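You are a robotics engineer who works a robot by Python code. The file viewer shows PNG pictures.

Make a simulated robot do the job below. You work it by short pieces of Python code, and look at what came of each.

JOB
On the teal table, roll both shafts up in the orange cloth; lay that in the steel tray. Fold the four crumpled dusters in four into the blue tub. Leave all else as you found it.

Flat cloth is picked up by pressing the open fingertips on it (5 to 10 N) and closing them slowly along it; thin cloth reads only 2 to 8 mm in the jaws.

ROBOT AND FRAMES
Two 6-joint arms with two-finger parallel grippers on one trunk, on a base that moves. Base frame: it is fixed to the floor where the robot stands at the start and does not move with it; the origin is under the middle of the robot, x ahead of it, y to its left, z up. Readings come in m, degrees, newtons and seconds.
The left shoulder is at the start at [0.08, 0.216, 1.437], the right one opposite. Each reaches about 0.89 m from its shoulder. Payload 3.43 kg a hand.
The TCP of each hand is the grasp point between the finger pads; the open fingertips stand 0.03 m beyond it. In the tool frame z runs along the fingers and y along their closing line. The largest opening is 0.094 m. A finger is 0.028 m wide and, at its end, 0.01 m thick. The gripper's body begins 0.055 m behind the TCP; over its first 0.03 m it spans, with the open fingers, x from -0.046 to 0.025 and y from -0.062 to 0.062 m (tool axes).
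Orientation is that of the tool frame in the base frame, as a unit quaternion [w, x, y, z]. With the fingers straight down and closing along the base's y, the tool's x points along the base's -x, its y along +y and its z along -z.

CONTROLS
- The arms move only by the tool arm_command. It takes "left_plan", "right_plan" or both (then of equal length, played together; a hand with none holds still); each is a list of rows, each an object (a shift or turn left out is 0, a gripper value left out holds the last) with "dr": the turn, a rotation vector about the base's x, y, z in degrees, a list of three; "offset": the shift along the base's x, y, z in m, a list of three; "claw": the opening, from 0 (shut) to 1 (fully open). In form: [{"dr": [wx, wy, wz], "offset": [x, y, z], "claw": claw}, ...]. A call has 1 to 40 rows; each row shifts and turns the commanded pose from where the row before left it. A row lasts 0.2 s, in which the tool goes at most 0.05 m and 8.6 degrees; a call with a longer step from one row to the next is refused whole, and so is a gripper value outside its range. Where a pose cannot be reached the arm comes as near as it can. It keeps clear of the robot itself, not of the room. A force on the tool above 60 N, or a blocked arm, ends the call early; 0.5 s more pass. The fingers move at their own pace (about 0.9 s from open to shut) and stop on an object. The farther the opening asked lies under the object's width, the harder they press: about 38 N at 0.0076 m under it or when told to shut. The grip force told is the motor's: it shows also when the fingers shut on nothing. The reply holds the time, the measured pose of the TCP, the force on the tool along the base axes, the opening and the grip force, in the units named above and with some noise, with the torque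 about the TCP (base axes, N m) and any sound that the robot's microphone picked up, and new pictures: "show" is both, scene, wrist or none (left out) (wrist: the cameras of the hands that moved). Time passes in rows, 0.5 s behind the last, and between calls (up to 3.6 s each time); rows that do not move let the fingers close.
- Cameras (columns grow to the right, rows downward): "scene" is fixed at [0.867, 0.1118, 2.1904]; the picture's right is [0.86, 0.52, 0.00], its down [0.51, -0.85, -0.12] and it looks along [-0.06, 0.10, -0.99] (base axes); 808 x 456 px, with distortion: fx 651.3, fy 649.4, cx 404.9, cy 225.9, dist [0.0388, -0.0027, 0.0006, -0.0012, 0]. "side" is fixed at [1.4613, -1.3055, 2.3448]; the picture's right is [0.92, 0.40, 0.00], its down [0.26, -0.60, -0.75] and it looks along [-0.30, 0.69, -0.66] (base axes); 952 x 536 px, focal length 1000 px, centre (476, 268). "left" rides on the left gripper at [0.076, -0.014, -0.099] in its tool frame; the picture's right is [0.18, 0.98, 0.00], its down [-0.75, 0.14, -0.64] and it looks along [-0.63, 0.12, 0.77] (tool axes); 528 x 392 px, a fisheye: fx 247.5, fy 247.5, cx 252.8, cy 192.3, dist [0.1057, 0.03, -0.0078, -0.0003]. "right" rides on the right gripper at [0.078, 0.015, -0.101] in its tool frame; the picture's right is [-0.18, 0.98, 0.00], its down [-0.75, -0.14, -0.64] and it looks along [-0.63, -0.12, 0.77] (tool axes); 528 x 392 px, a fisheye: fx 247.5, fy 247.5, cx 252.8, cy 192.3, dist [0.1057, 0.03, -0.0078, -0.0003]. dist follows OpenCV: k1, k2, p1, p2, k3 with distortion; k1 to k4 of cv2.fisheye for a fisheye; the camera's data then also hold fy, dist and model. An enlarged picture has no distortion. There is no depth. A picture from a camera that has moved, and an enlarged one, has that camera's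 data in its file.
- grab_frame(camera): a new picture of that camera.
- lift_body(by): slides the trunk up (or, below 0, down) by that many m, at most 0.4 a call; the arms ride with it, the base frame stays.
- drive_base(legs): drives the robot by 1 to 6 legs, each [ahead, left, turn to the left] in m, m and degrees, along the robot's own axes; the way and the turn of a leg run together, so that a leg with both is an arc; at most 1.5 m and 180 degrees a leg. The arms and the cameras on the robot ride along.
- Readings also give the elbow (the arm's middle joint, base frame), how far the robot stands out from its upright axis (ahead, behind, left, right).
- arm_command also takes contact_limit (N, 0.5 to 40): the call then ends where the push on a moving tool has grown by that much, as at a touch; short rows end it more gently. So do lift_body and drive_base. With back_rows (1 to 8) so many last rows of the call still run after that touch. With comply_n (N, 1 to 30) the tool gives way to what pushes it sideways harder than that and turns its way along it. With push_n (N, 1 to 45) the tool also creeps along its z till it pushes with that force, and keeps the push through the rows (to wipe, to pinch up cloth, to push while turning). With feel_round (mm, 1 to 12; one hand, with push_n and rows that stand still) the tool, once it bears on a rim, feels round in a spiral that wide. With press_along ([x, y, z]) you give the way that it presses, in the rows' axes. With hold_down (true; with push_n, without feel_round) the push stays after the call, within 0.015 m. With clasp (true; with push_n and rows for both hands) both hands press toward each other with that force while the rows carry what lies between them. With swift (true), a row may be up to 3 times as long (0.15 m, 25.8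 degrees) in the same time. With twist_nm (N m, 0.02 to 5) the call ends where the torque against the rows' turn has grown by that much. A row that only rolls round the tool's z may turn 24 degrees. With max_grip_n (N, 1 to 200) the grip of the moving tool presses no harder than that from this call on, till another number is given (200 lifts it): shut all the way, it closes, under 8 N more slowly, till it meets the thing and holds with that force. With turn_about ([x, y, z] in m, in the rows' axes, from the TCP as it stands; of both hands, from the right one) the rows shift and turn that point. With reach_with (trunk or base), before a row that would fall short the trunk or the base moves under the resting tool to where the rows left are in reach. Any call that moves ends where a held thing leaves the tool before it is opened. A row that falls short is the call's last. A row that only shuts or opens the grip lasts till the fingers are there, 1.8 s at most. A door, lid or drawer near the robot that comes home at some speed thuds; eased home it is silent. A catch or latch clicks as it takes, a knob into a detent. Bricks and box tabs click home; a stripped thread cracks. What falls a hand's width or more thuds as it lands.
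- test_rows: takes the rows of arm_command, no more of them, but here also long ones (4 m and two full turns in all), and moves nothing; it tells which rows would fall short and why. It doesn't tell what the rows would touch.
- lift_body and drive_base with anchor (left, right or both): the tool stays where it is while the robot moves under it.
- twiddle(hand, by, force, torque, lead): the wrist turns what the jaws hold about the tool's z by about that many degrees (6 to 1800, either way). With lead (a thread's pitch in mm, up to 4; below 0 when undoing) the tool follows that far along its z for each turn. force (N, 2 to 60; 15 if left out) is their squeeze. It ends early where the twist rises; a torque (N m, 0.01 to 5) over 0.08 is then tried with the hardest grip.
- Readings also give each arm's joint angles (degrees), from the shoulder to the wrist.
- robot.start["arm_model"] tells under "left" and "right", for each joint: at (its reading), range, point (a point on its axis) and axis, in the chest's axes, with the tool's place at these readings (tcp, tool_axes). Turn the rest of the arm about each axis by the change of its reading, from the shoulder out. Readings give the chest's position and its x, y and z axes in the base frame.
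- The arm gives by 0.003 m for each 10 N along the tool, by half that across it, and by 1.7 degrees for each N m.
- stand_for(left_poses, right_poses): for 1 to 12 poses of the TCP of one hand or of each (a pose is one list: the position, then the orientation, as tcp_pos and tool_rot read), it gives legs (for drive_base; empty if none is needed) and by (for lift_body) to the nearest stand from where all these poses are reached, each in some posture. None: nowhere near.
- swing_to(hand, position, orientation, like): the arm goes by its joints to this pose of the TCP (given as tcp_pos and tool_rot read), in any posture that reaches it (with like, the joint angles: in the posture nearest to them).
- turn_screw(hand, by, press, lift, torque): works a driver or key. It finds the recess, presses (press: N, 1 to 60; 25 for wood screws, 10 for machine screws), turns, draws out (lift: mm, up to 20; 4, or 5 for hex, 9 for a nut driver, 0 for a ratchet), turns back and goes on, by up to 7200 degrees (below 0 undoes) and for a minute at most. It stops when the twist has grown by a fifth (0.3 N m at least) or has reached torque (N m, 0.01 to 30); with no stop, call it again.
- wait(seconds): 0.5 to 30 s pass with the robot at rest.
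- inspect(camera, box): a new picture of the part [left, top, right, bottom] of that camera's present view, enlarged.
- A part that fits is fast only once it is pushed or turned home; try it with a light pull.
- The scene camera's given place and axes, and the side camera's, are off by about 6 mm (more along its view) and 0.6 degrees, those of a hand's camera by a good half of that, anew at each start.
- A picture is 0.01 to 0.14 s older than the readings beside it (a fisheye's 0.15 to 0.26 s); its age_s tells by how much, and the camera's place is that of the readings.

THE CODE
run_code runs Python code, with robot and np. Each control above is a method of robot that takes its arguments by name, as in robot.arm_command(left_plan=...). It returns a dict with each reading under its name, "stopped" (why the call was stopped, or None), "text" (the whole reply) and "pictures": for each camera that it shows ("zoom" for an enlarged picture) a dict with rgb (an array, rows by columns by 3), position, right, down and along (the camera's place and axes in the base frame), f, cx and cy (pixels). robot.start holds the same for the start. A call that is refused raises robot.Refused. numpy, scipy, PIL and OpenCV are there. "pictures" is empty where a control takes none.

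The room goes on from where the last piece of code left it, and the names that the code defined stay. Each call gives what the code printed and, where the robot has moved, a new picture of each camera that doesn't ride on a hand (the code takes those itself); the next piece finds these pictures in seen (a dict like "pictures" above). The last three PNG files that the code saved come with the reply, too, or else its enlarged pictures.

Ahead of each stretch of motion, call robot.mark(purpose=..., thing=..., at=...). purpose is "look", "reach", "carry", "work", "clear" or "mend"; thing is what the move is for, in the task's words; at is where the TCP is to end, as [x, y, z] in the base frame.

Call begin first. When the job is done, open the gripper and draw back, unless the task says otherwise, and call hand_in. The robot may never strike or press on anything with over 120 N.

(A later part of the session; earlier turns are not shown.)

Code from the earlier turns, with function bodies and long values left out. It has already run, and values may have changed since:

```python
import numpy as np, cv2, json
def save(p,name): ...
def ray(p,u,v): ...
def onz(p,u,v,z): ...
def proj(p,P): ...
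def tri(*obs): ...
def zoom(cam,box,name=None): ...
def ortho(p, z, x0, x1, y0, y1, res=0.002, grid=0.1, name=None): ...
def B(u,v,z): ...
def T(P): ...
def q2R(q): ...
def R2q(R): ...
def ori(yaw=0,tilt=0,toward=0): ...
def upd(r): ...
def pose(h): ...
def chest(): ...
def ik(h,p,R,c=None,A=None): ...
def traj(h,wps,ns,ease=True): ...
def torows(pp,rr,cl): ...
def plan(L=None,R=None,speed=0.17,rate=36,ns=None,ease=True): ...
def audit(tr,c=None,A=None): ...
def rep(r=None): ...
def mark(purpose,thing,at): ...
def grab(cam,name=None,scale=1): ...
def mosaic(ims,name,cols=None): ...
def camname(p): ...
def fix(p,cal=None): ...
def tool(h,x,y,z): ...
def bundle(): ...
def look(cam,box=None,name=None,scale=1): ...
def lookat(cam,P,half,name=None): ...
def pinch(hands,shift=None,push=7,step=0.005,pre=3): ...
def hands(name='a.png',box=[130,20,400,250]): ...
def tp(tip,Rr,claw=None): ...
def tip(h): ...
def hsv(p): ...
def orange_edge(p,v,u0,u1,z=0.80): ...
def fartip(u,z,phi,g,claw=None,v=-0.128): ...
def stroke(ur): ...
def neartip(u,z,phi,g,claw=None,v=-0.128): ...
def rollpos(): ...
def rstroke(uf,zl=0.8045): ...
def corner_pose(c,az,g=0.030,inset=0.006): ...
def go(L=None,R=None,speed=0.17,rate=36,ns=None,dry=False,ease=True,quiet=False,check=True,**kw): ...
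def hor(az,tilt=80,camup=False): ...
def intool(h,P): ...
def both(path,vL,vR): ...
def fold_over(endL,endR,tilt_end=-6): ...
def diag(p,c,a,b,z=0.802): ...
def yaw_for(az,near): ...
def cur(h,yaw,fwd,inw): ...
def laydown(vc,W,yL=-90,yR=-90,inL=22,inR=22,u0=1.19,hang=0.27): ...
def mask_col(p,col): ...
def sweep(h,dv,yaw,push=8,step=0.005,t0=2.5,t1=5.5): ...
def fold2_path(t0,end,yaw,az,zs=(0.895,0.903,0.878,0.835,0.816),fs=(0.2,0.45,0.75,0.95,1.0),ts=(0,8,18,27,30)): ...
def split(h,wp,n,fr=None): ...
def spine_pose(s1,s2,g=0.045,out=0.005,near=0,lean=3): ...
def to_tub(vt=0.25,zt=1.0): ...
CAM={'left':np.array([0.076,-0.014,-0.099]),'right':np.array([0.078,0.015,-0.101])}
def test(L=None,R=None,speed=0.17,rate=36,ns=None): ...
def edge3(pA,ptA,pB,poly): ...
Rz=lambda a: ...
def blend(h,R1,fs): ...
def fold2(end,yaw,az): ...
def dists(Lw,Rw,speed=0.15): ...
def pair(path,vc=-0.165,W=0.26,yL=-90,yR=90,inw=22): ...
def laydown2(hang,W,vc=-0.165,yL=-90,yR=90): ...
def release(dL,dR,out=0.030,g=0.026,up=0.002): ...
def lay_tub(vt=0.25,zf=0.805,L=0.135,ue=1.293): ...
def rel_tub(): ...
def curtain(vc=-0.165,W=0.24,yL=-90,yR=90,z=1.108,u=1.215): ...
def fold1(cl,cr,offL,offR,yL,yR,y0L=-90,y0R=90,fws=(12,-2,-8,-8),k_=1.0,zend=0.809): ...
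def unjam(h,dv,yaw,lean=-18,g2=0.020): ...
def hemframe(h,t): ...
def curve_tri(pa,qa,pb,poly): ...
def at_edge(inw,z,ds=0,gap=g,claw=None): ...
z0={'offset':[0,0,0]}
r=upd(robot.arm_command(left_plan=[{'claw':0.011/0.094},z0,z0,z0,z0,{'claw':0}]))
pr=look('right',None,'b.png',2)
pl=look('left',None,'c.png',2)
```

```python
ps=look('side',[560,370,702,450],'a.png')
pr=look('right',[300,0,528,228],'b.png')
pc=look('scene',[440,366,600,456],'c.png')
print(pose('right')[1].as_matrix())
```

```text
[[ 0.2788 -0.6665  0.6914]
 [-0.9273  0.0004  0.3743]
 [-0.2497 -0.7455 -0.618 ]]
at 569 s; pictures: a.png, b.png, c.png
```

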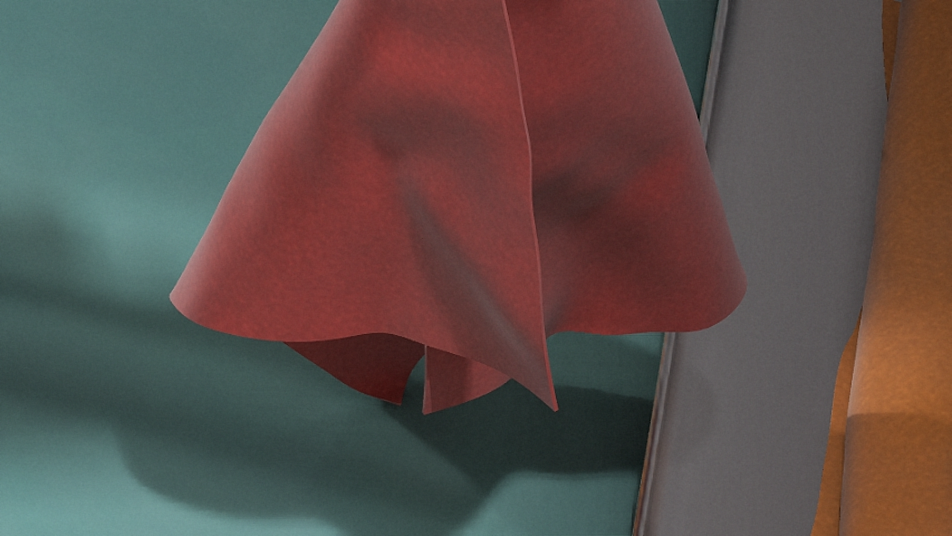

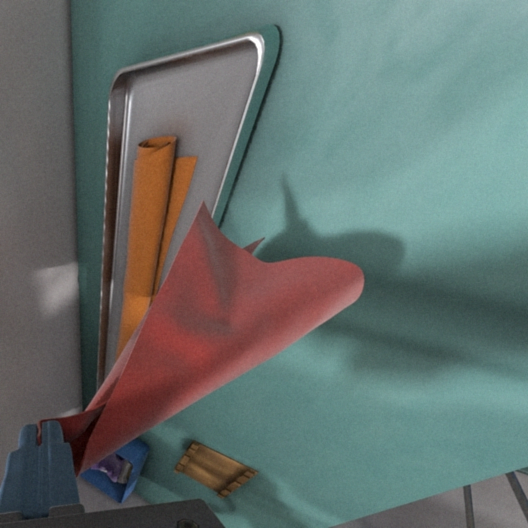

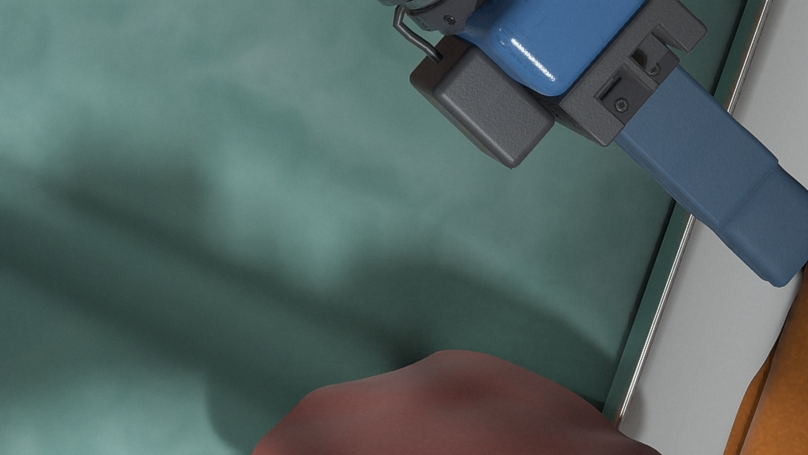

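```python
tR=tip('right'); print(tR)
A,e=tri((ps,556,411),(pr,203,202)); print('outer tip',A,e,A-tR)
Bi,e=tri((ps,424,414),(pr,265,237)); print('inner tip',Bi,e,Bi-tR)
hb=[(203,202),(215,225),(240,247),(268,263),(290,259),(330,257),(358,266),(364,285),(355,305)]
for q in [(535,395),(510,377),(470,358),(425,343),(385,333),(330,340),(250,337),(190,318),(171,297)]:
    X,e=edge3(ps,q,pr,hb); print('bottom hem',q,X,round(e,4))
h1=[(203,202),(185,243),(165,288),(140,340),(107,403)]
for q in [(549,360),(541,290),(532,200),(520,90)]:
    X,e=edge3(ps,q,pr,h1); print('hem 1',q,X,round(e,4))
print('bottom corner',onz(ps,401,404,0.805))
```

```text
[ 1.215  -0.2521  1.1206]
outer tip [ 1.234  -0.3021  0.9286] 0.00022182100913693017 [ 0.0189 -0.0499 -0.192 ]
inner tip [ 1.198  -0.2726  0.8819] 0.0001358252880226145 [-0.017  -0.0204 -0.2387]
bottom hem (535, 395) [ 1.2275 -0.293   0.9226] 0.0001
bottom hem (510, 377) [ 1.2201 -0.2884  0.9227] 0.0
bottom hem (470, 358) [ 1.2086 -0.2823  0.9203] 0.0001
bottom hem (425, 343) [ 1.1957 -0.2749  0.9143] 0.0001
bottom hem (385, 333) [ 1.184  -0.2681  0.9072] 0.0002
bottom hem (330, 340) [ 1.1695 -0.2697  0.9018] 0.0001
bottom hem (250, 337) [ 1.1472 -0.2698  0.8966] 0.0001
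bottom hem (190, 318) [ 1.1294 -0.2605  0.8889] 0.0
bottom hem (171, 297) [ 1.1225 -0.2504  0.8845] 0.0
hem 1 (549, 360) [ 1.2298 -0.298   0.9438] 0.0001
hem 1 (541, 290) [ 1.2246 -0.2915  0.9637] 0.0001
hem 1 (532, 200) [ 1.2184 -0.2826  0.9884] 0.0001
hem 1 (520, 90) [ 1.2104 -0.2747  1.0207] 0.0003
bottom corner [ 1.189 -0.205  0.805]
at 569 s; pictures: none, as the robot has not moved
```

```python
Rw=[tp((1.213,-0.235,1.16),ori(62,50,15)),tp((1.21,-0.17,1.172),ori(8,52,-4)),tp((1.205,-0.11,1.172),ori(-45,55,-20))]
RL=blend('left',hor(-22,68),[0.35,0.72,1])
Lw=[tp((1.175,0.0,1.075),RL[0],0.02),tp((1.125,0.04,1.01),RL[1],0.04),tp((1.10,0.02,0.975),RL[2],0.042)]
test(Lw,Rw,0.15,rate=38); dists(Lw,Rw)
```

```text
[5 7 7] 19 every row is in reach
left jmin [-33. -28. 120. -20. -35. -70.] jmax [-21.  -3. 128.  -4. -29.   9.] jend [-27. -28. 125.  -8. -30.   9.] elbow vmax 0.244 zmin 1.033 wrist vmax 0.114 cam vmax 0.112 zmin 0.953
right jmin [ -35.   10.  128.  -43. -102.  -99.] jmax [ 16.  18. 140.  34. -96.  53.] jend [ -35.   18.  128.  -43. -102.   53.] elbow vmax -0.163 zmin 1.047 wrist vmax -0.044 cam vmax -0.017 zmin 1.171
[0.174, 0.185, 0.202, 0.222, 0.24, 0.253, 0.261, 0.267, 0.272, 0.276, 0.278, 0.279, 0.279, 0.276, 0.272, 0.268, 0.264, 0.261, 0.259, 0.258]
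at 569 s; pictures: scene, side
```

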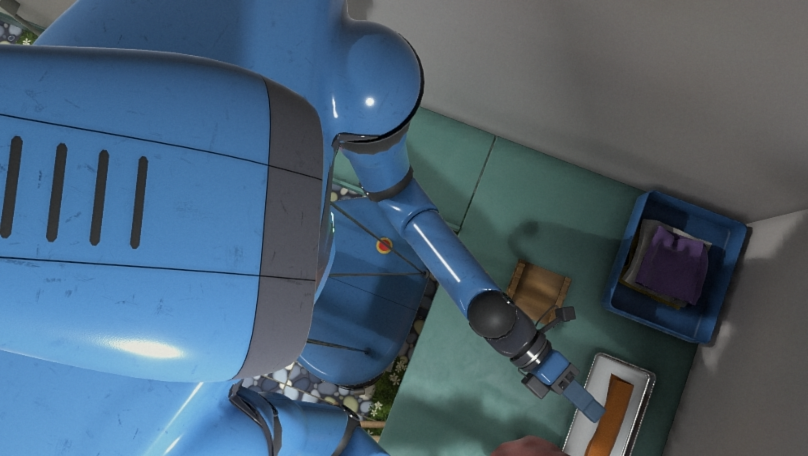

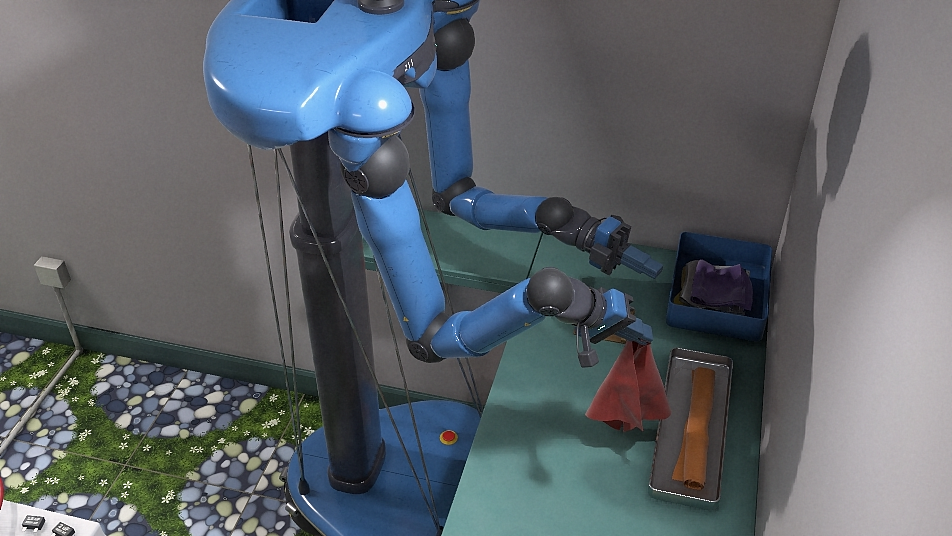

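```python
mark('mend','red duster (second corner)',Lw[-1][0])
r=go(L=Lw,R=Rw,speed=0.15,rate=38)
```

```text
left [1.0744 0.031  0.9854] z [ 0.86 -0.34 -0.37] F [3.3 0.4 1.5] gap 0.0429 grip 0.1
right [ 1.182  -0.1013  1.1887] z [ 0.77 -0.28 -0.57] F [ 0.5 -0.3  4.8] gap 0.002 grip 38.3
  > left joints allow a turn about the tool's z of: [180.0, -160.0]
  > right joints allow a turn about the tool's z of: [120.0, -220.0]
at 573 s; pictures: scene, side
```

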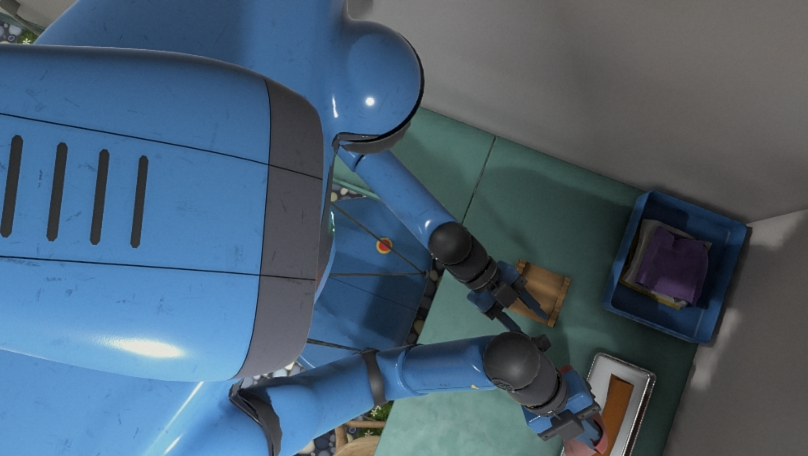

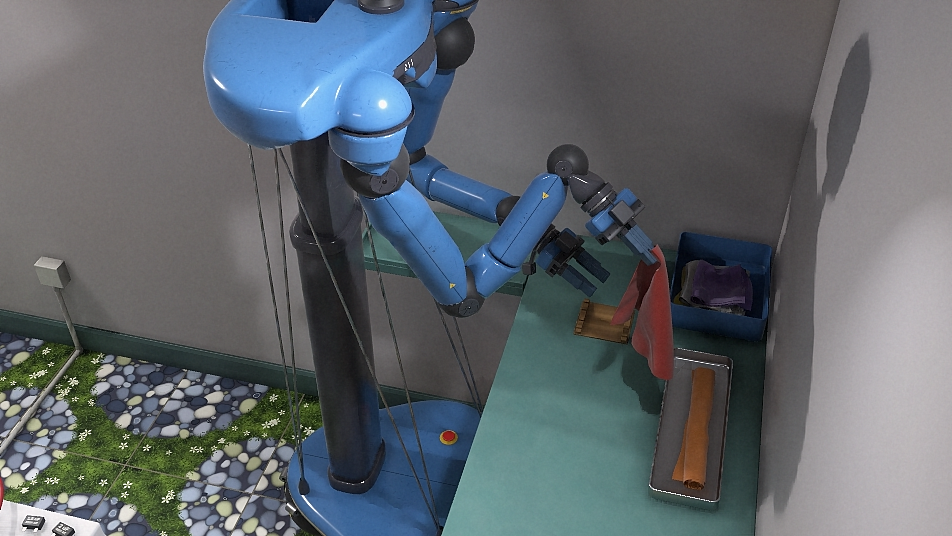

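```python
Pc=np.array([1.19,-0.10,0.99])
ps=lookat('side',Pc,0.16,'a.png')
pc=lookat('scene',Pc,0.12,'b.png')
pl=lookat('left',Pc,0.13); pr=lookat('right',Pc,0.13); mosaic([pl,pr],'c.png')
```

```text
c.png tile 528 528
at 575 s; pictures: a.png, b.png, c.png
```

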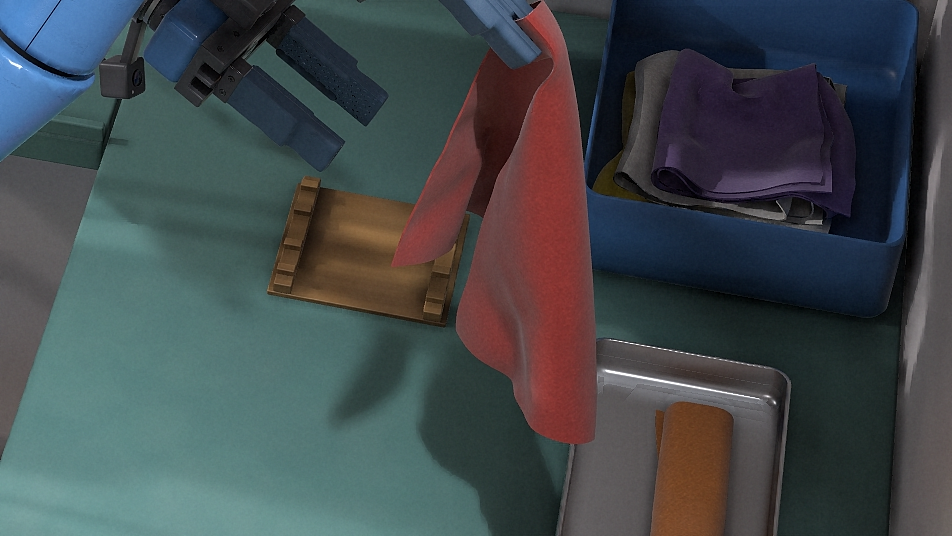

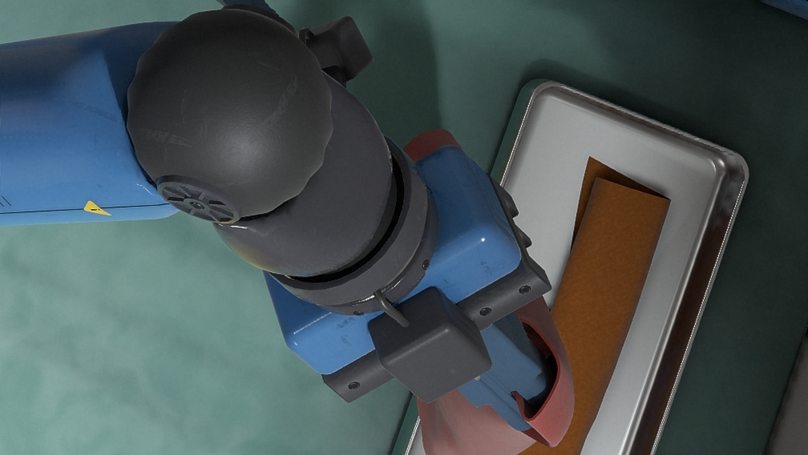

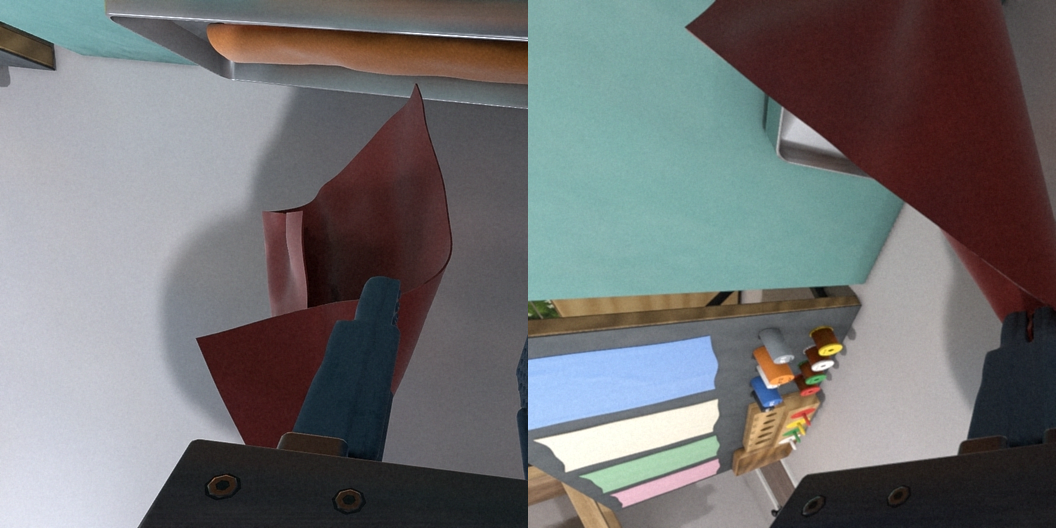

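```python
A,e=tri((ps,392,266),(pl,196,338),(pr,157,28)); print('tip',A,e,A-tip('right'),np.linalg.norm(A-tip('right')))
print(tri((ps,392,266),(pl,196,338)),tri((pr,157,28),(pl,196,338)))
hbS=[(392,266),(410,266),(430,261),(448,252),(460,235),(467,212)]
for q in [(215,334),(240,326),(273,317),(310,308),(350,301)]:
    X,e=edge3(pl,q,ps,hbS); print('bottom hem',q,X,round(e,4))
h1R=[(157,28),(230,86),(330,163),(400,218),(470,268),(520,305)]
for q in [(208,365),(225,400),(243,440)]:
    X,e=edge3(pl,q,pr,h1R); X2,e2=edge3(pl,q,ps,[(392,266),(404,228),(422,190),(445,145),(470,88),(490,48)]); print('hem 1',q,X,round(e,4),X2,round(e2,4))
ps2=lookat('side',A+np.array([0,0,0.02]),0.06,'a.png')
```

```text
tip [ 1.1432 -0.1353  1.0163] 0.002183598015285147 [-0.062  -0.0257 -0.1552] 0.16907290206533954
(array([ 1.1432, -0.1334,  1.0152]), np.float64(0.001159800372581753)) (array([ 1.1434, -0.135 ,  1.0167]), np.float64(0.0018910674637231941))
bottom hem (215, 334) [ 1.1543 -0.1306  1.0146] 0.0001
bottom hem (240, 326) [ 1.1603 -0.1199  1.0084] 0.0
bottom hem (273, 317) [ 1.1676 -0.1048  1.0009] 0.0001
bottom hem (310, 308) [ 1.1728 -0.086   0.9923] 0.0002
bottom hem (350, 301) [ 1.1759 -0.0642  0.9845] 0.0001
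hem 1 (208, 365) [ 1.1549 -0.1357  1.0332] 0.0 [ 1.1451 -0.1263  1.0292] 0.0001
hem 1 (225, 400) [ 1.1602 -0.1286  1.0534] 0.0001 [ 1.1496 -0.1191  1.048 ] 0.0003
hem 1 (243, 440) [ 1.1657 -0.1198  1.0779] 0.0 [ 1.1567 -0.1123  1.0724] 0.0002
at 575 s; pictures: a.png
```

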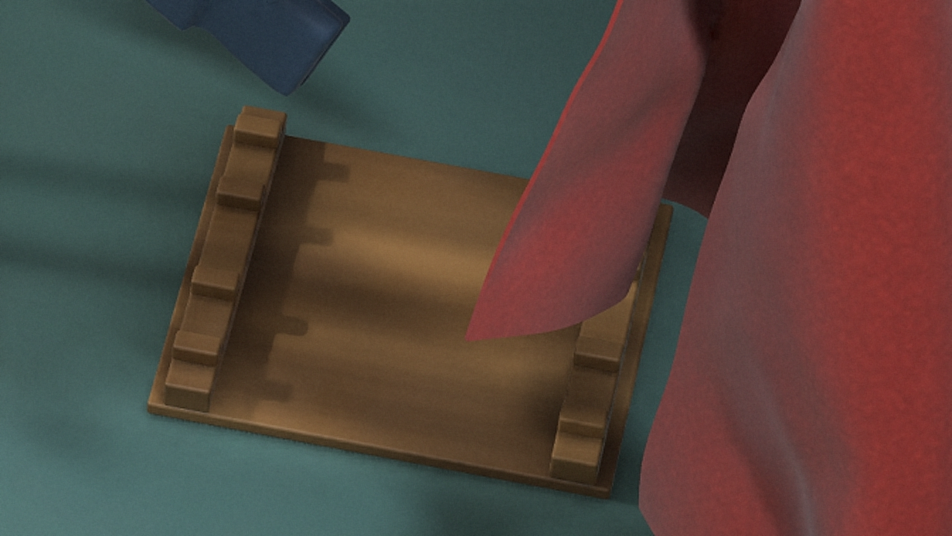

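```python
def segd(p1,q1,p2,q2):
    s=np.linspace(0,1,15)[:,None]; a=p1+(q1-p1)*s; b=p2+(q2-p2)*s
    return np.linalg.norm(a[:,None]-b[None],axis=2).min()
def links(h,p,R_):
    k=ik(h,p,R_); c,A_=chest(); sh=c+A_@np.array([0.0797,0.2156*(1 if h=='left' else -1),0])
    return [(sh,k['elbow'],0.06),(k['elbow'],k['wrist'],0.052),(k['wrist'],p-0.06*R_.as_matrix()[:,2],0.06),(p+R_.apply([0.02,0,-0.14]),p+R_.apply(CAM[h]),0.022)],k
def clear(pl_,Rl,pr_,Rr_):
    a,ka=links('left',pl_,Rl); b,kb=links('right',pr_,Rr_)
    return min(segd(x[0],x[1],y[0],y[1])-x[2]-y[2] for x in a for y in b),ka,kb
RR0=pose('right')[1]; off=A-tip('right'); res=[]
for u in (1.2,1.25,1.3):
  for v in (0.0,0.05,0.10,0.15,0.2):
    for z in (1.18,1.22,1.27):
      for az in (10,20,30):
        for tl in (80,95):
            T_=np.array([u,v,z]); pr_=tp(T_,RR0)[0]; Rl=hor(az,tl); pl_=tp(T_+off+np.array([0.014,0.014,0.008]),Rl)[0]
            c_,ka,kb=clear(pl_,Rl,pr_,RR0)
            if ka['short'] or kb['short'] or ka['j'][4]<-112 or kb['j'][4]<-112 or ka['j'][2]>144 or ka['elbow'][1]>0.31: continue
            res.append((round(c_,3),u,v,z,az,tl,ka['j'].round(),kb['j'].round()))
for az in (10,20,30):
    for r_ in sorted([x for x in res if x[4]==az],key=lambda x:-x[0])[:6]: print(r_)
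print('now',clear(*pose('left'),*pose('right'))[0])
```

```text
(np.float64(0.103), 1.2, 0.2, 1.18, 10, 95, array([ -11.,  -26.,  115., -106.,  -22.,  106.]), array([ -61.,   48.,   73.,  -55., -100.,   85.]))
(np.float64(0.103), 1.25, 0.2, 1.18, 10, 95, array([  -9.,  -18.,  110., -101.,  -19.,  100.]), array([-57.,  53.,  63., -53., -95.,  86.]))
(np.float64(0.103), 1.3, 0.15, 1.18, 10, 95, array([-17.,  -9., 102., -95., -27.,  94.]), array([-50.,  51.,  67., -51., -91.,  81.]))
(np.float64(0.103), 1.3, 0.2, 1.18, 10, 95, array([ -7., -10., 103., -98., -17.,  97.]), array([-53.,  59.,  51., -52., -88.,  89.]))
(np.float64(0.103), 1.3, 0.2, 1.22, 10, 95, array([ -7., -10., 110., -75., -18.,  73.]), array([-53.,  62.,  53., -52., -91.,  86.]))
(np.float64(0.103), 1.3, 0.2, 1.27, 10, 95, array([ -7.,  -9., 118., -52., -22.,  49.]), array([-53.,  66.,  53., -52., -94.,  82.]))
(np.float64(0.106), 1.25, 0.2, 1.18, 20, 95, array([-17., -15., 107., -96., -37.,  93.]), array([-57.,  53.,  63., -53., -95.,  86.]))
(np.float64(0.106), 1.3, 0.2, 1.18, 20, 95, array([-14.,  -7., 100., -95., -34.,  92.]), array([-53.,  59.,  51., -52., -88.,  89.]))
(np.float64(0.106), 1.3, 0.2, 1.22, 20, 95, array([-14.,  -8., 108., -84., -34.,  79.]), array([-53.,  62.,  53., -52., -91.,  86.]))
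(np.float64(0.097), 1.3, 0.15, 1.18, 20, 95, array([-23.,  -5.,  98., -94., -43.,  91.]), array([-50.,  51.,  67., -51., -91.,  81.]))
(np.float64(0.096), 1.3, 0.2, 1.27, 20, 95, array([-14.,  -6., 116., -71., -36.,  64.]), array([-53.,  66.,  53., -52., -94.,  82.]))
(np.float64(0.086), 1.25, 0.2, 1.22, 20, 95, array([-17., -15., 114., -86., -37.,  81.]), array([-57.,  56.,  65., -54., -98.,  83.]))
(np.float64(0.109), 1.3, 0.2, 1.18, 30, 95, array([-20.,  -3.,  96., -94., -50.,  90.]), array([-53.,  59.,  51., -52., -88.,  89.]))
(np.float64(0.109), 1.3, 0.2, 1.22, 30, 95, array([-20.,  -3., 103., -88., -49.,  81.]), array([-53.,  62.,  53., -52., -91.,  86.]))
(np.float64(0.099), 1.25, 0.2, 1.18, 30, 95, array([-23., -11., 103., -94., -53.,  90.]), array([-57.,  53.,  63., -53., -95.,  86.]))
(np.float64(0.094), 1.3, 0.2, 1.27, 30, 95, array([-20.,  -2., 111., -80., -50.,  69.]), array([-53.,  66.,  53., -52., -94.,  82.]))
(np.float64(0.088), 1.3, 0.2, 1.18, 30, 80, array([-19.,  -3., 106., -67., -54.,  65.]), array([-53.,  59.,  51., -52., -88.,  89.]))
(np.float64(0.086), 1.3, 0.15, 1.18, 30, 95, array([-27.,  -0.,  93., -94., -57.,  90.]), array([-50.,  51.,  67., -51., -91.,  81.]))
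now 0.12060910152917273
at 575 s; pictures: none, as the robot has not moved
```

```python
def pathclear(Lw,Rw,speed=0.15,rate=36,ns=None):
    tr,n_=plan(Lw,Rw,speed,rate,ns,True)
    L_=tr.get('left'); R_=tr.get('right'); n=len((L_ or R_)[0])
    out=[]
    for i in range(n):
        a=(L_[0][i],L_[1][i]) if L_ else pose('left'); b=(R_[0][i],R_[1][i]) if R_ else pose('right')
        out.append(round(float(clear(*a,*b)[0]),3))
    print('clear',out)
Th=np.array([1.255,0.135,1.205]); An=Th+off; print(An)
for az,tl in ((20,92),(25,92),(30,92),(25,85)):
    Rl=hor(az,tl); c_,ka,kb=clear(tp(An+np.array([0.014,0.014,0.008]),Rl)[0],Rl,tp(Th,RR0)[0],RR0); print(az,tl,round(c_,3),ka['j'].round(),kb['j'].round())
Rl=hor(24,90); dl=Rl.as_matrix()[:,2]
RL=blend('left',Rl,[0.45,1])
Lw=[tp((1.10,0.05,0.995),RL[0],0.045),tp(An-dl*0.075+np.array([0,0,-0.005]),Rl,0.045)]
Rw=[tp((1.238,0.0,1.19),RR0),tp(Th,RR0)]
test(Lw,Rw,0.11); pathclear(Lw,Rw,0.11)
```

```text
[1.193  0.1093 1.0498]
20 92 0.039 [-29. -10. 110. -85. -49.  79.] [-53.  46.  81. -52. -99.  75.]
25 92 0.037 [-32.  -8. 107. -86. -57.  80.] [-53.  46.  81. -52. -99.  75.]
30 92 0.035 [-34.  -5. 105. -87. -63.  80.] [-53.  46.  81. -52. -99.  75.]
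25 85 0.016 [-32.  -7. 112. -75. -59.  70.] [-53.  46.  81. -52. -99.  75.]
[6 7] 13 every row is in reach
left jmin [-49. -28. 112. -87. -73.  10.] jmax [-27. -14. 125. -10. -29.  82.] jend [-49. -14. 112. -87. -73.  82.] elbow vmax 0.274 zmin 1.037 wrist vmax 0.101 cam vmax 0.062 zmin 0.947
right jmin [ -53.   18.   81.  -52. -102.   53.] jmax [-35.  46. 128. -43. -99.  75.] jend [-53.  46.  81. -52. -99.  75.] elbow vmax -0.018 zmin 1.063 wrist vmax 0.201 cam vmax 0.228 zmin 1.194
clear [0.121, 0.109, 0.097, 0.084, 0.071, 0.057, 0.042, 0.027, 0.014, 0.003, -0.003, -0.003, 0.002, 0.01]
at 575 s; pictures: scene, side
```

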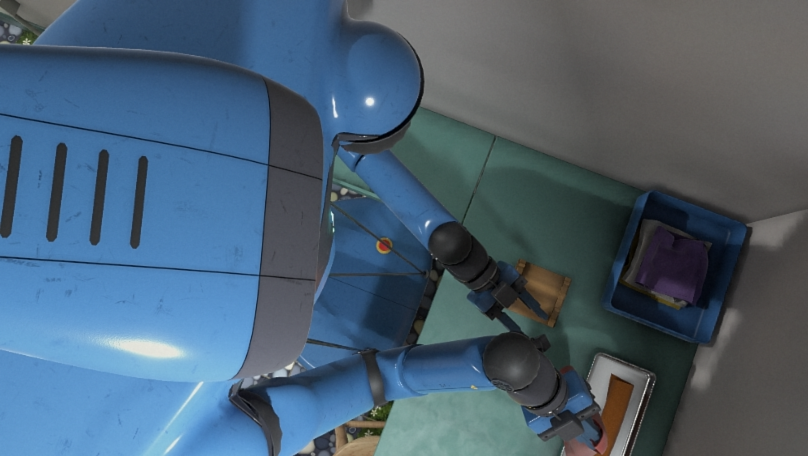

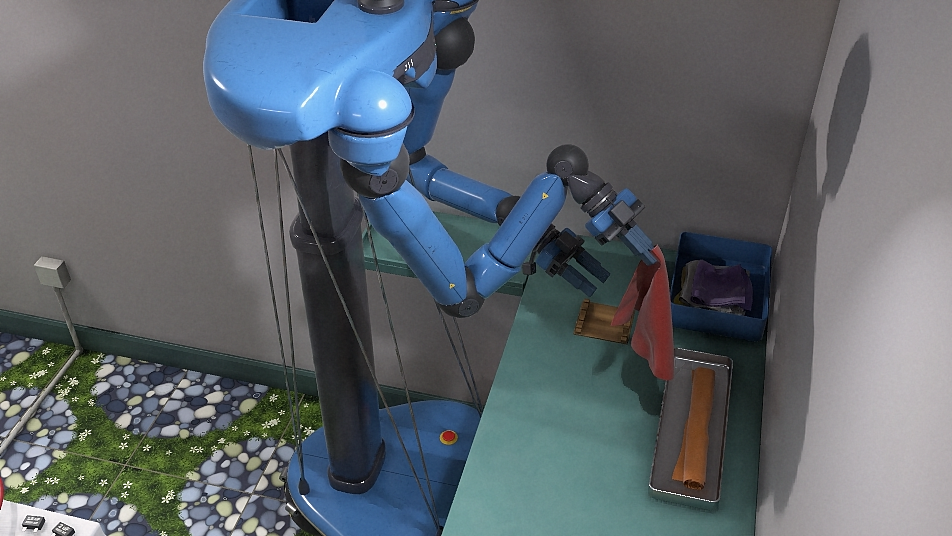

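```python
Th=np.array([1.30,0.19,1.212]); An=Th+off; print(An)
for az,tl in ((20,92),(25,92),(30,92),(35,90),(30,85)):
    Rl=hor(az,tl); c_,ka,kb=clear(tp(An+np.array([0.014,0.014,0.008]),Rl)[0],Rl,tp(Th,RR0)[0],RR0); print(az,tl,round(c_,3),ka['j'].round(),kb['j'].round())
Rl=hor(14,90); dl=Rl.as_matrix()[:,2]
RL=blend('left',Rl,[0.2,0.55,1])
Lw=[tp((1.11,0.05,0.97),RL[0],0.045),tp((1.135,0.095,0.985),RL[1],0.045),tp(An-dl*0.075+np.array([0,-0.012,-0.018]),Rl,0.045)]
Rw=[tp((1.25,-0.01,1.195),RR0),tp((1.285,0.11,1.21),RR0),tp(Th,RR0)]
test(Lw,Rw,0.12); pathclear(Lw,Rw,0.12)
```

```text
[1.238  0.1643 1.0568]
20 92 0.102 [-16.  -7. 108. -79. -37.  74.] [-52.  59.  56. -51. -91.  85.]
25 92 0.102 [-19.  -5. 106. -82. -44.  76.] [-52.  59.  56. -51. -91.  85.]
30 92 0.098 [-21.  -3. 103. -84. -52.  78.] [-52.  59.  56. -51. -91.  85.]
35 90 0.09 [-23.   0. 102. -83. -59.  76.] [-52.  59.  56. -51. -91.  85.]
30 85 0.078 [-21.  -2. 108. -72. -55.  67.] [-52.  59.  56. -51. -91.  85.]
[5 6 4] 15 every row is in reach
left jmin [-28. -29. 116. -84. -42.  10.] jmax [-26. -20. 125. -10. -23.  81.] jend [-28. -20. 116. -84. -42.  81.] elbow vmax 0.247 zmin 1.044 wrist vmax 0.105 cam vmax 0.091 zmin 0.931
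right jmin [ -52.   18.   56.  -51. -102.   53.] jmax [-35.  59. 128. -43. -91.  85.] jend [-52.  59.  56. -51. -91.  85.] elbow vmax 0.015 zmin 1.063 wrist vmax 0.256 cam vmax 0.283 zmin 1.194
clear [0.121, 0.114, 0.108, 0.101, 0.096, 0.092, 0.086, 0.081, 0.079, 0.078, 0.079, 0.081, 0.083, 0.084, 0.087, 0.094]
at 575 s; pictures: scene, side
```

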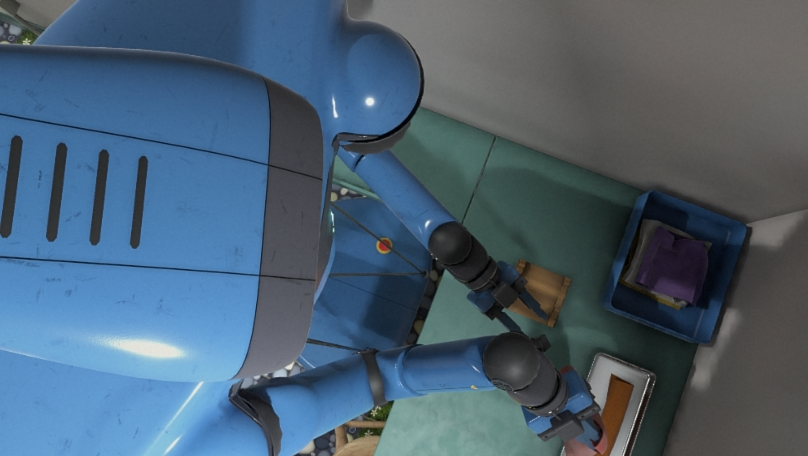

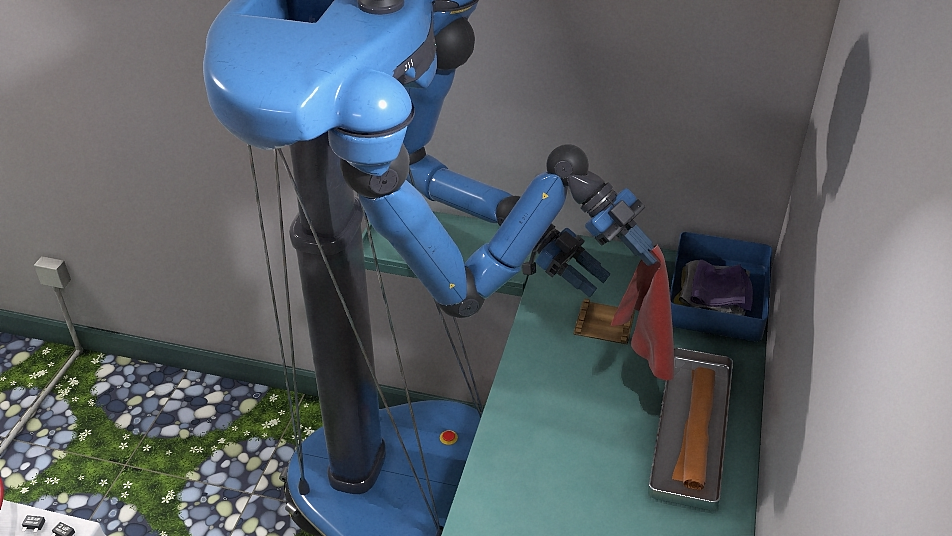

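```python
mark('mend','red duster (second corner)',Lw[-1][0])
r=go(L=Lw,R=Rw,speed=0.12)
```

```text
left [1.1359 0.1271 1.0399] z [0.97 0.24 0.  ] F [4.2 1.6 2.4] gap 0.046 grip 0.2
right [1.2769 0.1986 1.2299] z [ 0.77 -0.28 -0.57] F [-0.7  1.6  2.3] gap 0.002 grip 37.6
  > left joints allow a turn about the tool's z of: [250.0, -90.0]
  > right joints allow a turn about the tool's z of: [80.0, -250.0]
at 578 s; pictures: scene, side
```

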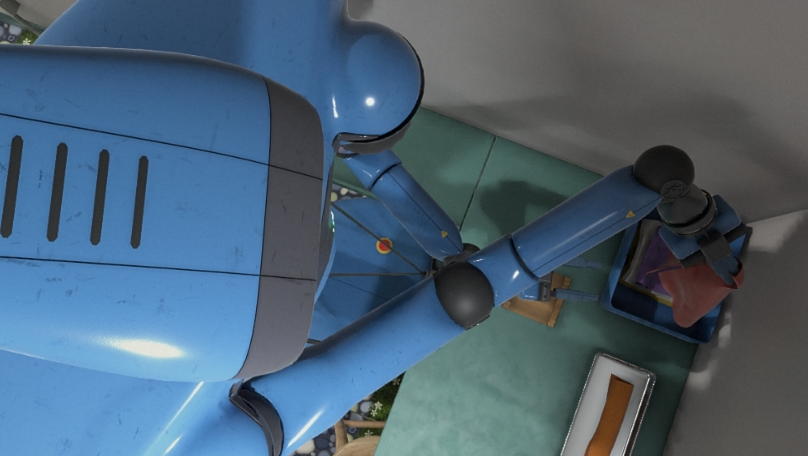

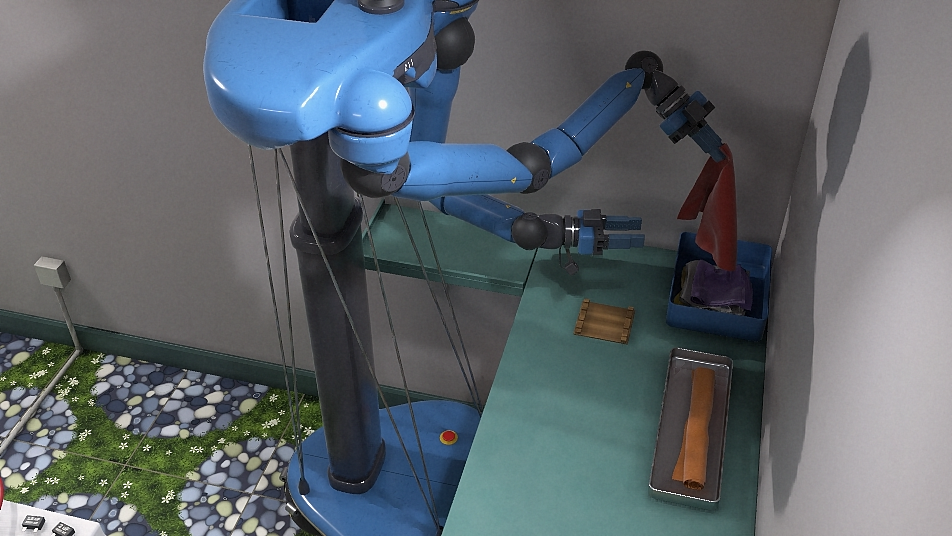

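```python
ps=lookat('side',An,0.10,'a.png')
pl=lookat('left',An,0.08,'b.png'); pr=lookat('right',An,0.08,'c.png')
print(proj(ps,An),proj(pl,An),proj(pr,An))
```

```text
[[479.0408 269.5729]] [[261.0248 286.6017]] [[206.3679  51.5179]]
at 580 s; pictures: a.png, b.png, c.png
```

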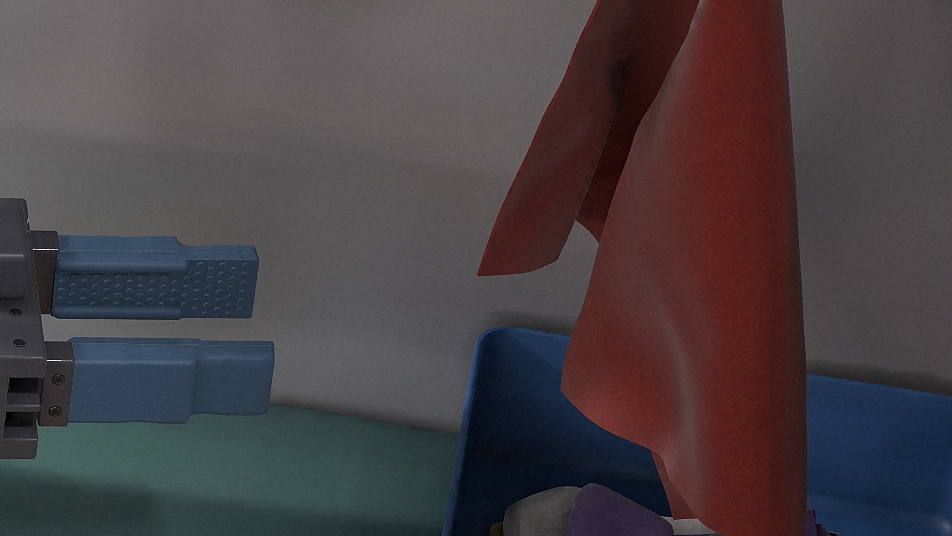

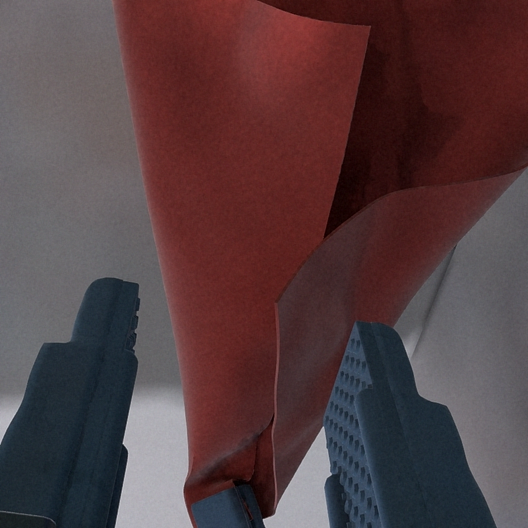

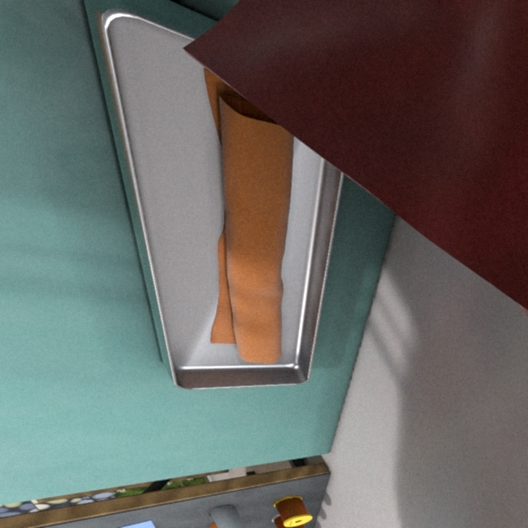

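```python
A,e=tri((ps,477,275),(pl,276,303),(pr,183,49)); print('tip',A,e); print(tri((ps,477,275),(pl,276,303)))
pc=lookat('scene',A,0.06,'b.png')
hbS=[(477,275),(510,274),(540,268),(558,259),(568,238),(577,221)]
for q in [(293,275),(315,248),(345,220),(385,194)]:
    X,e=edge3(pl,q,ps,hbS); print('bottom hem',q,X,round(e,4))
for q in [(275,350),(274,400),(274,470)]:
    X,e=edge3(pl,q,ps,[(477,275),(495,222),(515,170),(545,105),(575,45),(597,0)]); print('hem 1',q,X,round(e,4))
print(proj(pc,A))
```

```text
tip [1.2342 0.165  1.0574] 0.004600910468572689
(array([1.2353, 0.1666, 1.0569]), np.float64(0.00426242636080657))
bottom hem (293, 275) [1.2698 0.1882 1.0667] 0.0
bottom hem (315, 248) [1.2678 0.1931 1.0545] 0.0
bottom hem (345, 220) [1.2667 0.2012 1.0427] 0.0
bottom hem (385, 194) [1.2666 0.2134 1.032 ] 0.0
hem 1 (275, 350) [1.243  0.1771 1.0835] 0.0
hem 1 (274, 400) [1.2493 0.185  1.1103] 0.0
hem 1 (274, 470) [1.2625 0.2001 1.1584] 0.0008
[[409.161  230.2152]]
at 581 s; pictures: b.png
```

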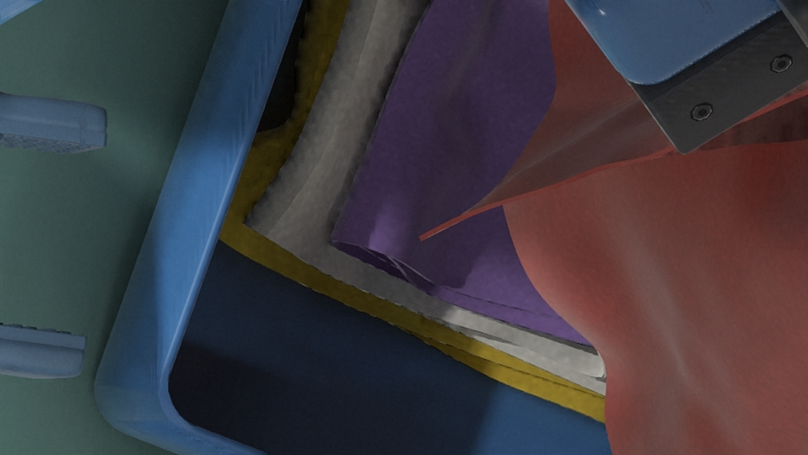

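```python
A,e=tri((ps,477,275),(pc,421,238)); print('tip',A,e)
for q in [(450,222),(478,204),(505,177),(530,142)]:
    X,e=edge3(pc,q,ps,hbS); print('bottom hem',q,X,round(e,4))
print('fingers',tri((ps,258,247),(pc,106,147)),tri((ps,274,342),(pc,85,337)))
Rl=pose('left')[1]; x_,y_,z_=Rl.as_matrix().T
print(tip('left')+y_*0.023-x_*0.014,tip('left')-y_*0.023-x_*0.014)
```

```text
tip [1.2381 0.1646 1.0542] 0.0004424117328365925
bottom hem (450, 222) [1.2452 0.1719 1.0502] 0.0
bottom hem (478, 204) [1.2515 0.1793 1.0464] 0.0
bottom hem (505, 177) [1.2572 0.1891 1.0416] 0.0
bottom hem (530, 142) [1.2621 0.2009 1.0358] 0.0
fingers (array([1.1577, 0.1571, 1.0569]), np.float64(0.0001264454002950692)) (array([1.1702, 0.1116, 1.0501]), np.float64(8.218493237463203e-05))
[1.1596 0.1566 1.0539] [1.1704 0.1119 1.054 ]
at 581 s; pictures: none, as the robot has not moved
```

```python
Rh=hor(36,83); dl=Rh.as_matrix()[:,2]
G=np.array([1.2545,0.1850,1.0655])
Lw=[tp(G-dl*0.062+np.array([0,0,-0.008]),hor(29,87),0.038),tp(G-dl*0.026,Rh,0.034),tp(G,Rh,0.03)]
test(Lw,None,[0.1,0.1,0.07]); pathclear(Lw,None,[0.1,0.1,0.07])
mark('reach','red duster (second corner)',Lw[-1][0])
r=go(L=Lw,speed=[0.1,0.1,0.07])
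ps=lookat('side',G,0.06,'a.png')
pl=look('left',[170,40,350,220],'b.png')
pc=lookat('scene',G,0.06,'c.png')
```

```text
[3 2 2] 7 every row is in reach
left jmin [-29. -20. 106. -83. -66.  66.] jmax [-22.   1. 116. -72. -41.  81.] jend [-22.   1. 106. -72. -62.  66.] elbow vmax 0.226 zmin 1.033 wrist vmax 0.079 cam vmax 0.093 zmin 0.964
clear [0.093, 0.078, 0.065, 0.059, 0.059, 0.061, 0.068, 0.073]
left [1.2309 0.1677 1.069 ] z [ 0.8   0.59 -0.13] F [ 2.  -0.1  2.2] gap 0.0299 grip 0.0
right [1.2763 0.1984 1.2293] z [ 0.77 -0.28 -0.57] F [0.7 2.3 3.4] gap 0.002 grip 37.8
  > left joints allow a turn about the tool's z of: [230.0, -100.0]
at 583 s; pictures: scene, side, a.png, b.png, c.png
```

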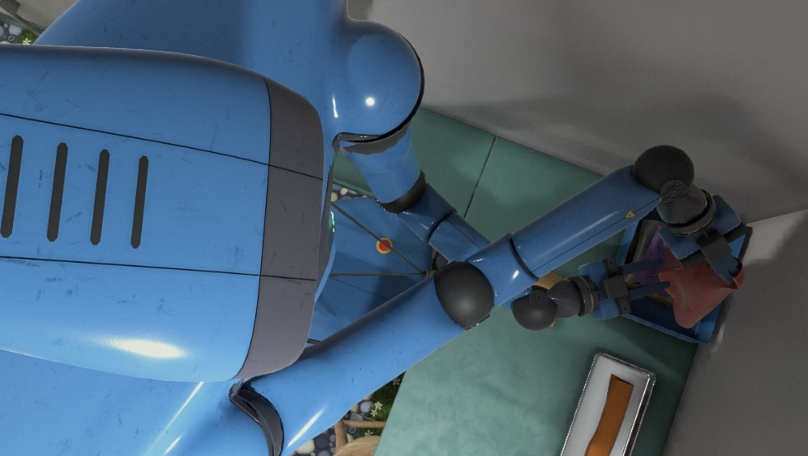

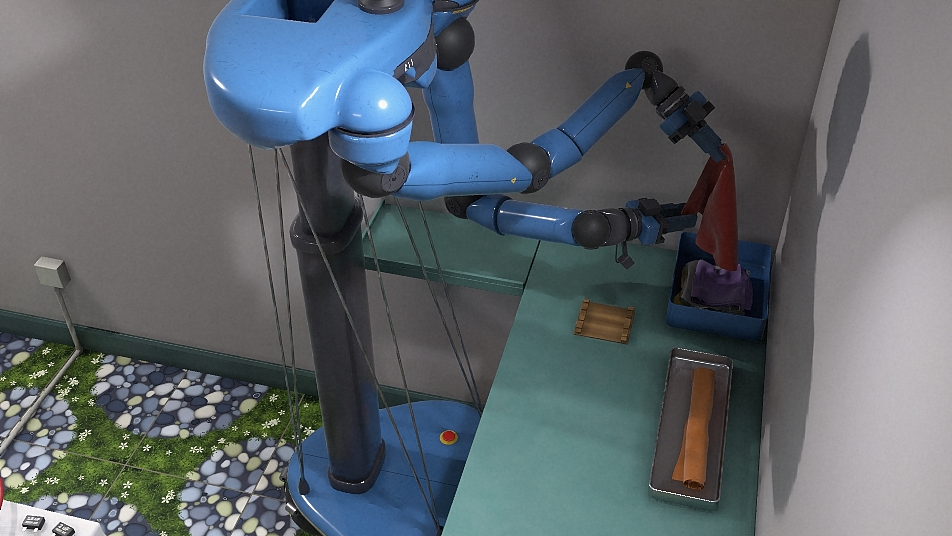

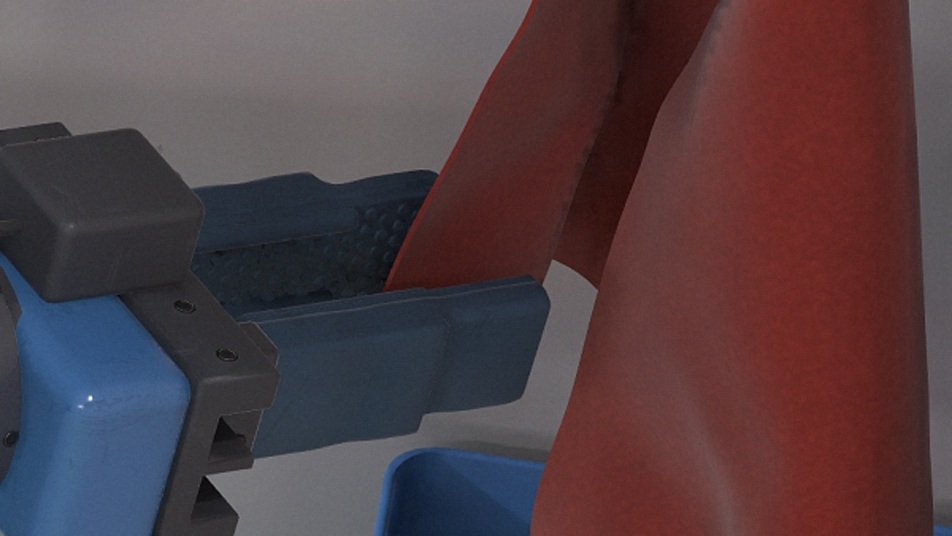

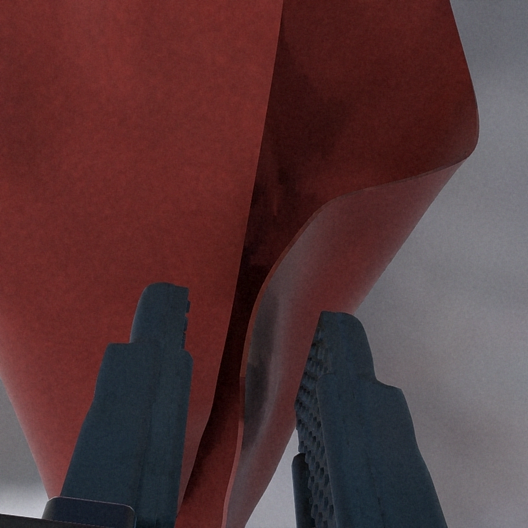

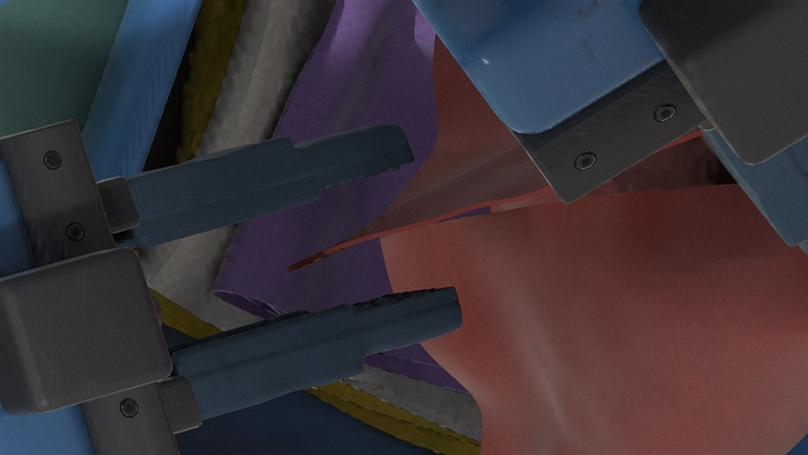

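```python
r=upd(robot.arm_command(left_plan=[{'claw':0}])); rep(r)
pl=look('left',[170,40,350,220],'b.png')
vc=-0.165; Wd=0.212
RLf=cur('left',-90,46,22); RRf=cur('right',90,46,22)
Rw=[tp((1.292,0.10,1.215),ori(-22,54,-10)),tp((1.268,-0.03,1.205),ori(14,52,3)),tp((1.242,-0.15,1.18),ori(50,50,15)),tp((1.222,-0.235,1.14),ori(80,50,24)),tp((1.215,vc-Wd/2,1.11),RRf)]
Lw=[tp((1.25,0.155,1.06),hor(12,88)),tp((1.228,0.075,1.06),ori(-18,84,-10)),tp((1.215,0.0,1.075),ori(-50,73,-22)),tp((1.213,-0.047,1.10),ori(-80,60,-28)),tp((1.215,vc+Wd/2,1.11),RLf)]
test(Lw,Rw,0.15,rate=38); pathclear(Lw,Rw,0.15,38); dists(Lw,Rw)
```

```text
left [1.2308 0.1677 1.0687] z [ 0.8   0.58 -0.13] F [1.8 0.2 2.3] gap 0.0057 grip 37.7
right [1.2763 0.1983 1.2295] z [ 0.77 -0.28 -0.57] F [0.6 2.3 3.5] gap 0.002 grip 38.5
  > left joints allow a turn about the tool's z of: [230.0, -100.0]
[4 5 5 4 3] 21 every row is in reach
left jmin [-26. -13. 106. -72. -88. -73.] jmax [-14.  13. 126.   4. -22.  66.] jend [-26.  13. 124.   3. -88. -73.] elbow vmax 0.195 zmin 1.033 wrist vmax 0.116 cam vmax 0.114 zmin 0.989
right jmin [ -52.   11.   57.  -51. -102. -100.] jmax [ 19.  59. 134.  35. -91.  84.] jend [  19.   11.  128.   35.  -98. -100.] elbow vmax 0.015 zmin 1.048 wrist vmax 0.255 cam vmax 0.283 zmin 1.163
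clear [0.073, 0.064, 0.059, 0.062, 0.073, 0.08, 0.085, 0.092, 0.104, 0.115, 0.118, 0.12, 0.122, 0.123, 0.126, 0.127, 0.129, 0.133, 0.139, 0.146, 0.154, 0.159]
[0.154, 0.156, 0.16, 0.165, 0.17, 0.174, 0.177, 0.18, 0.182, 0.183, 0.186, 0.186, 0.186, 0.185, 0.185, 0.185, 0.185, 0.186, 0.188, 0.192, 0.199, 0.206, 0.212]
at 584 s; pictures: scene, side, b.png
```

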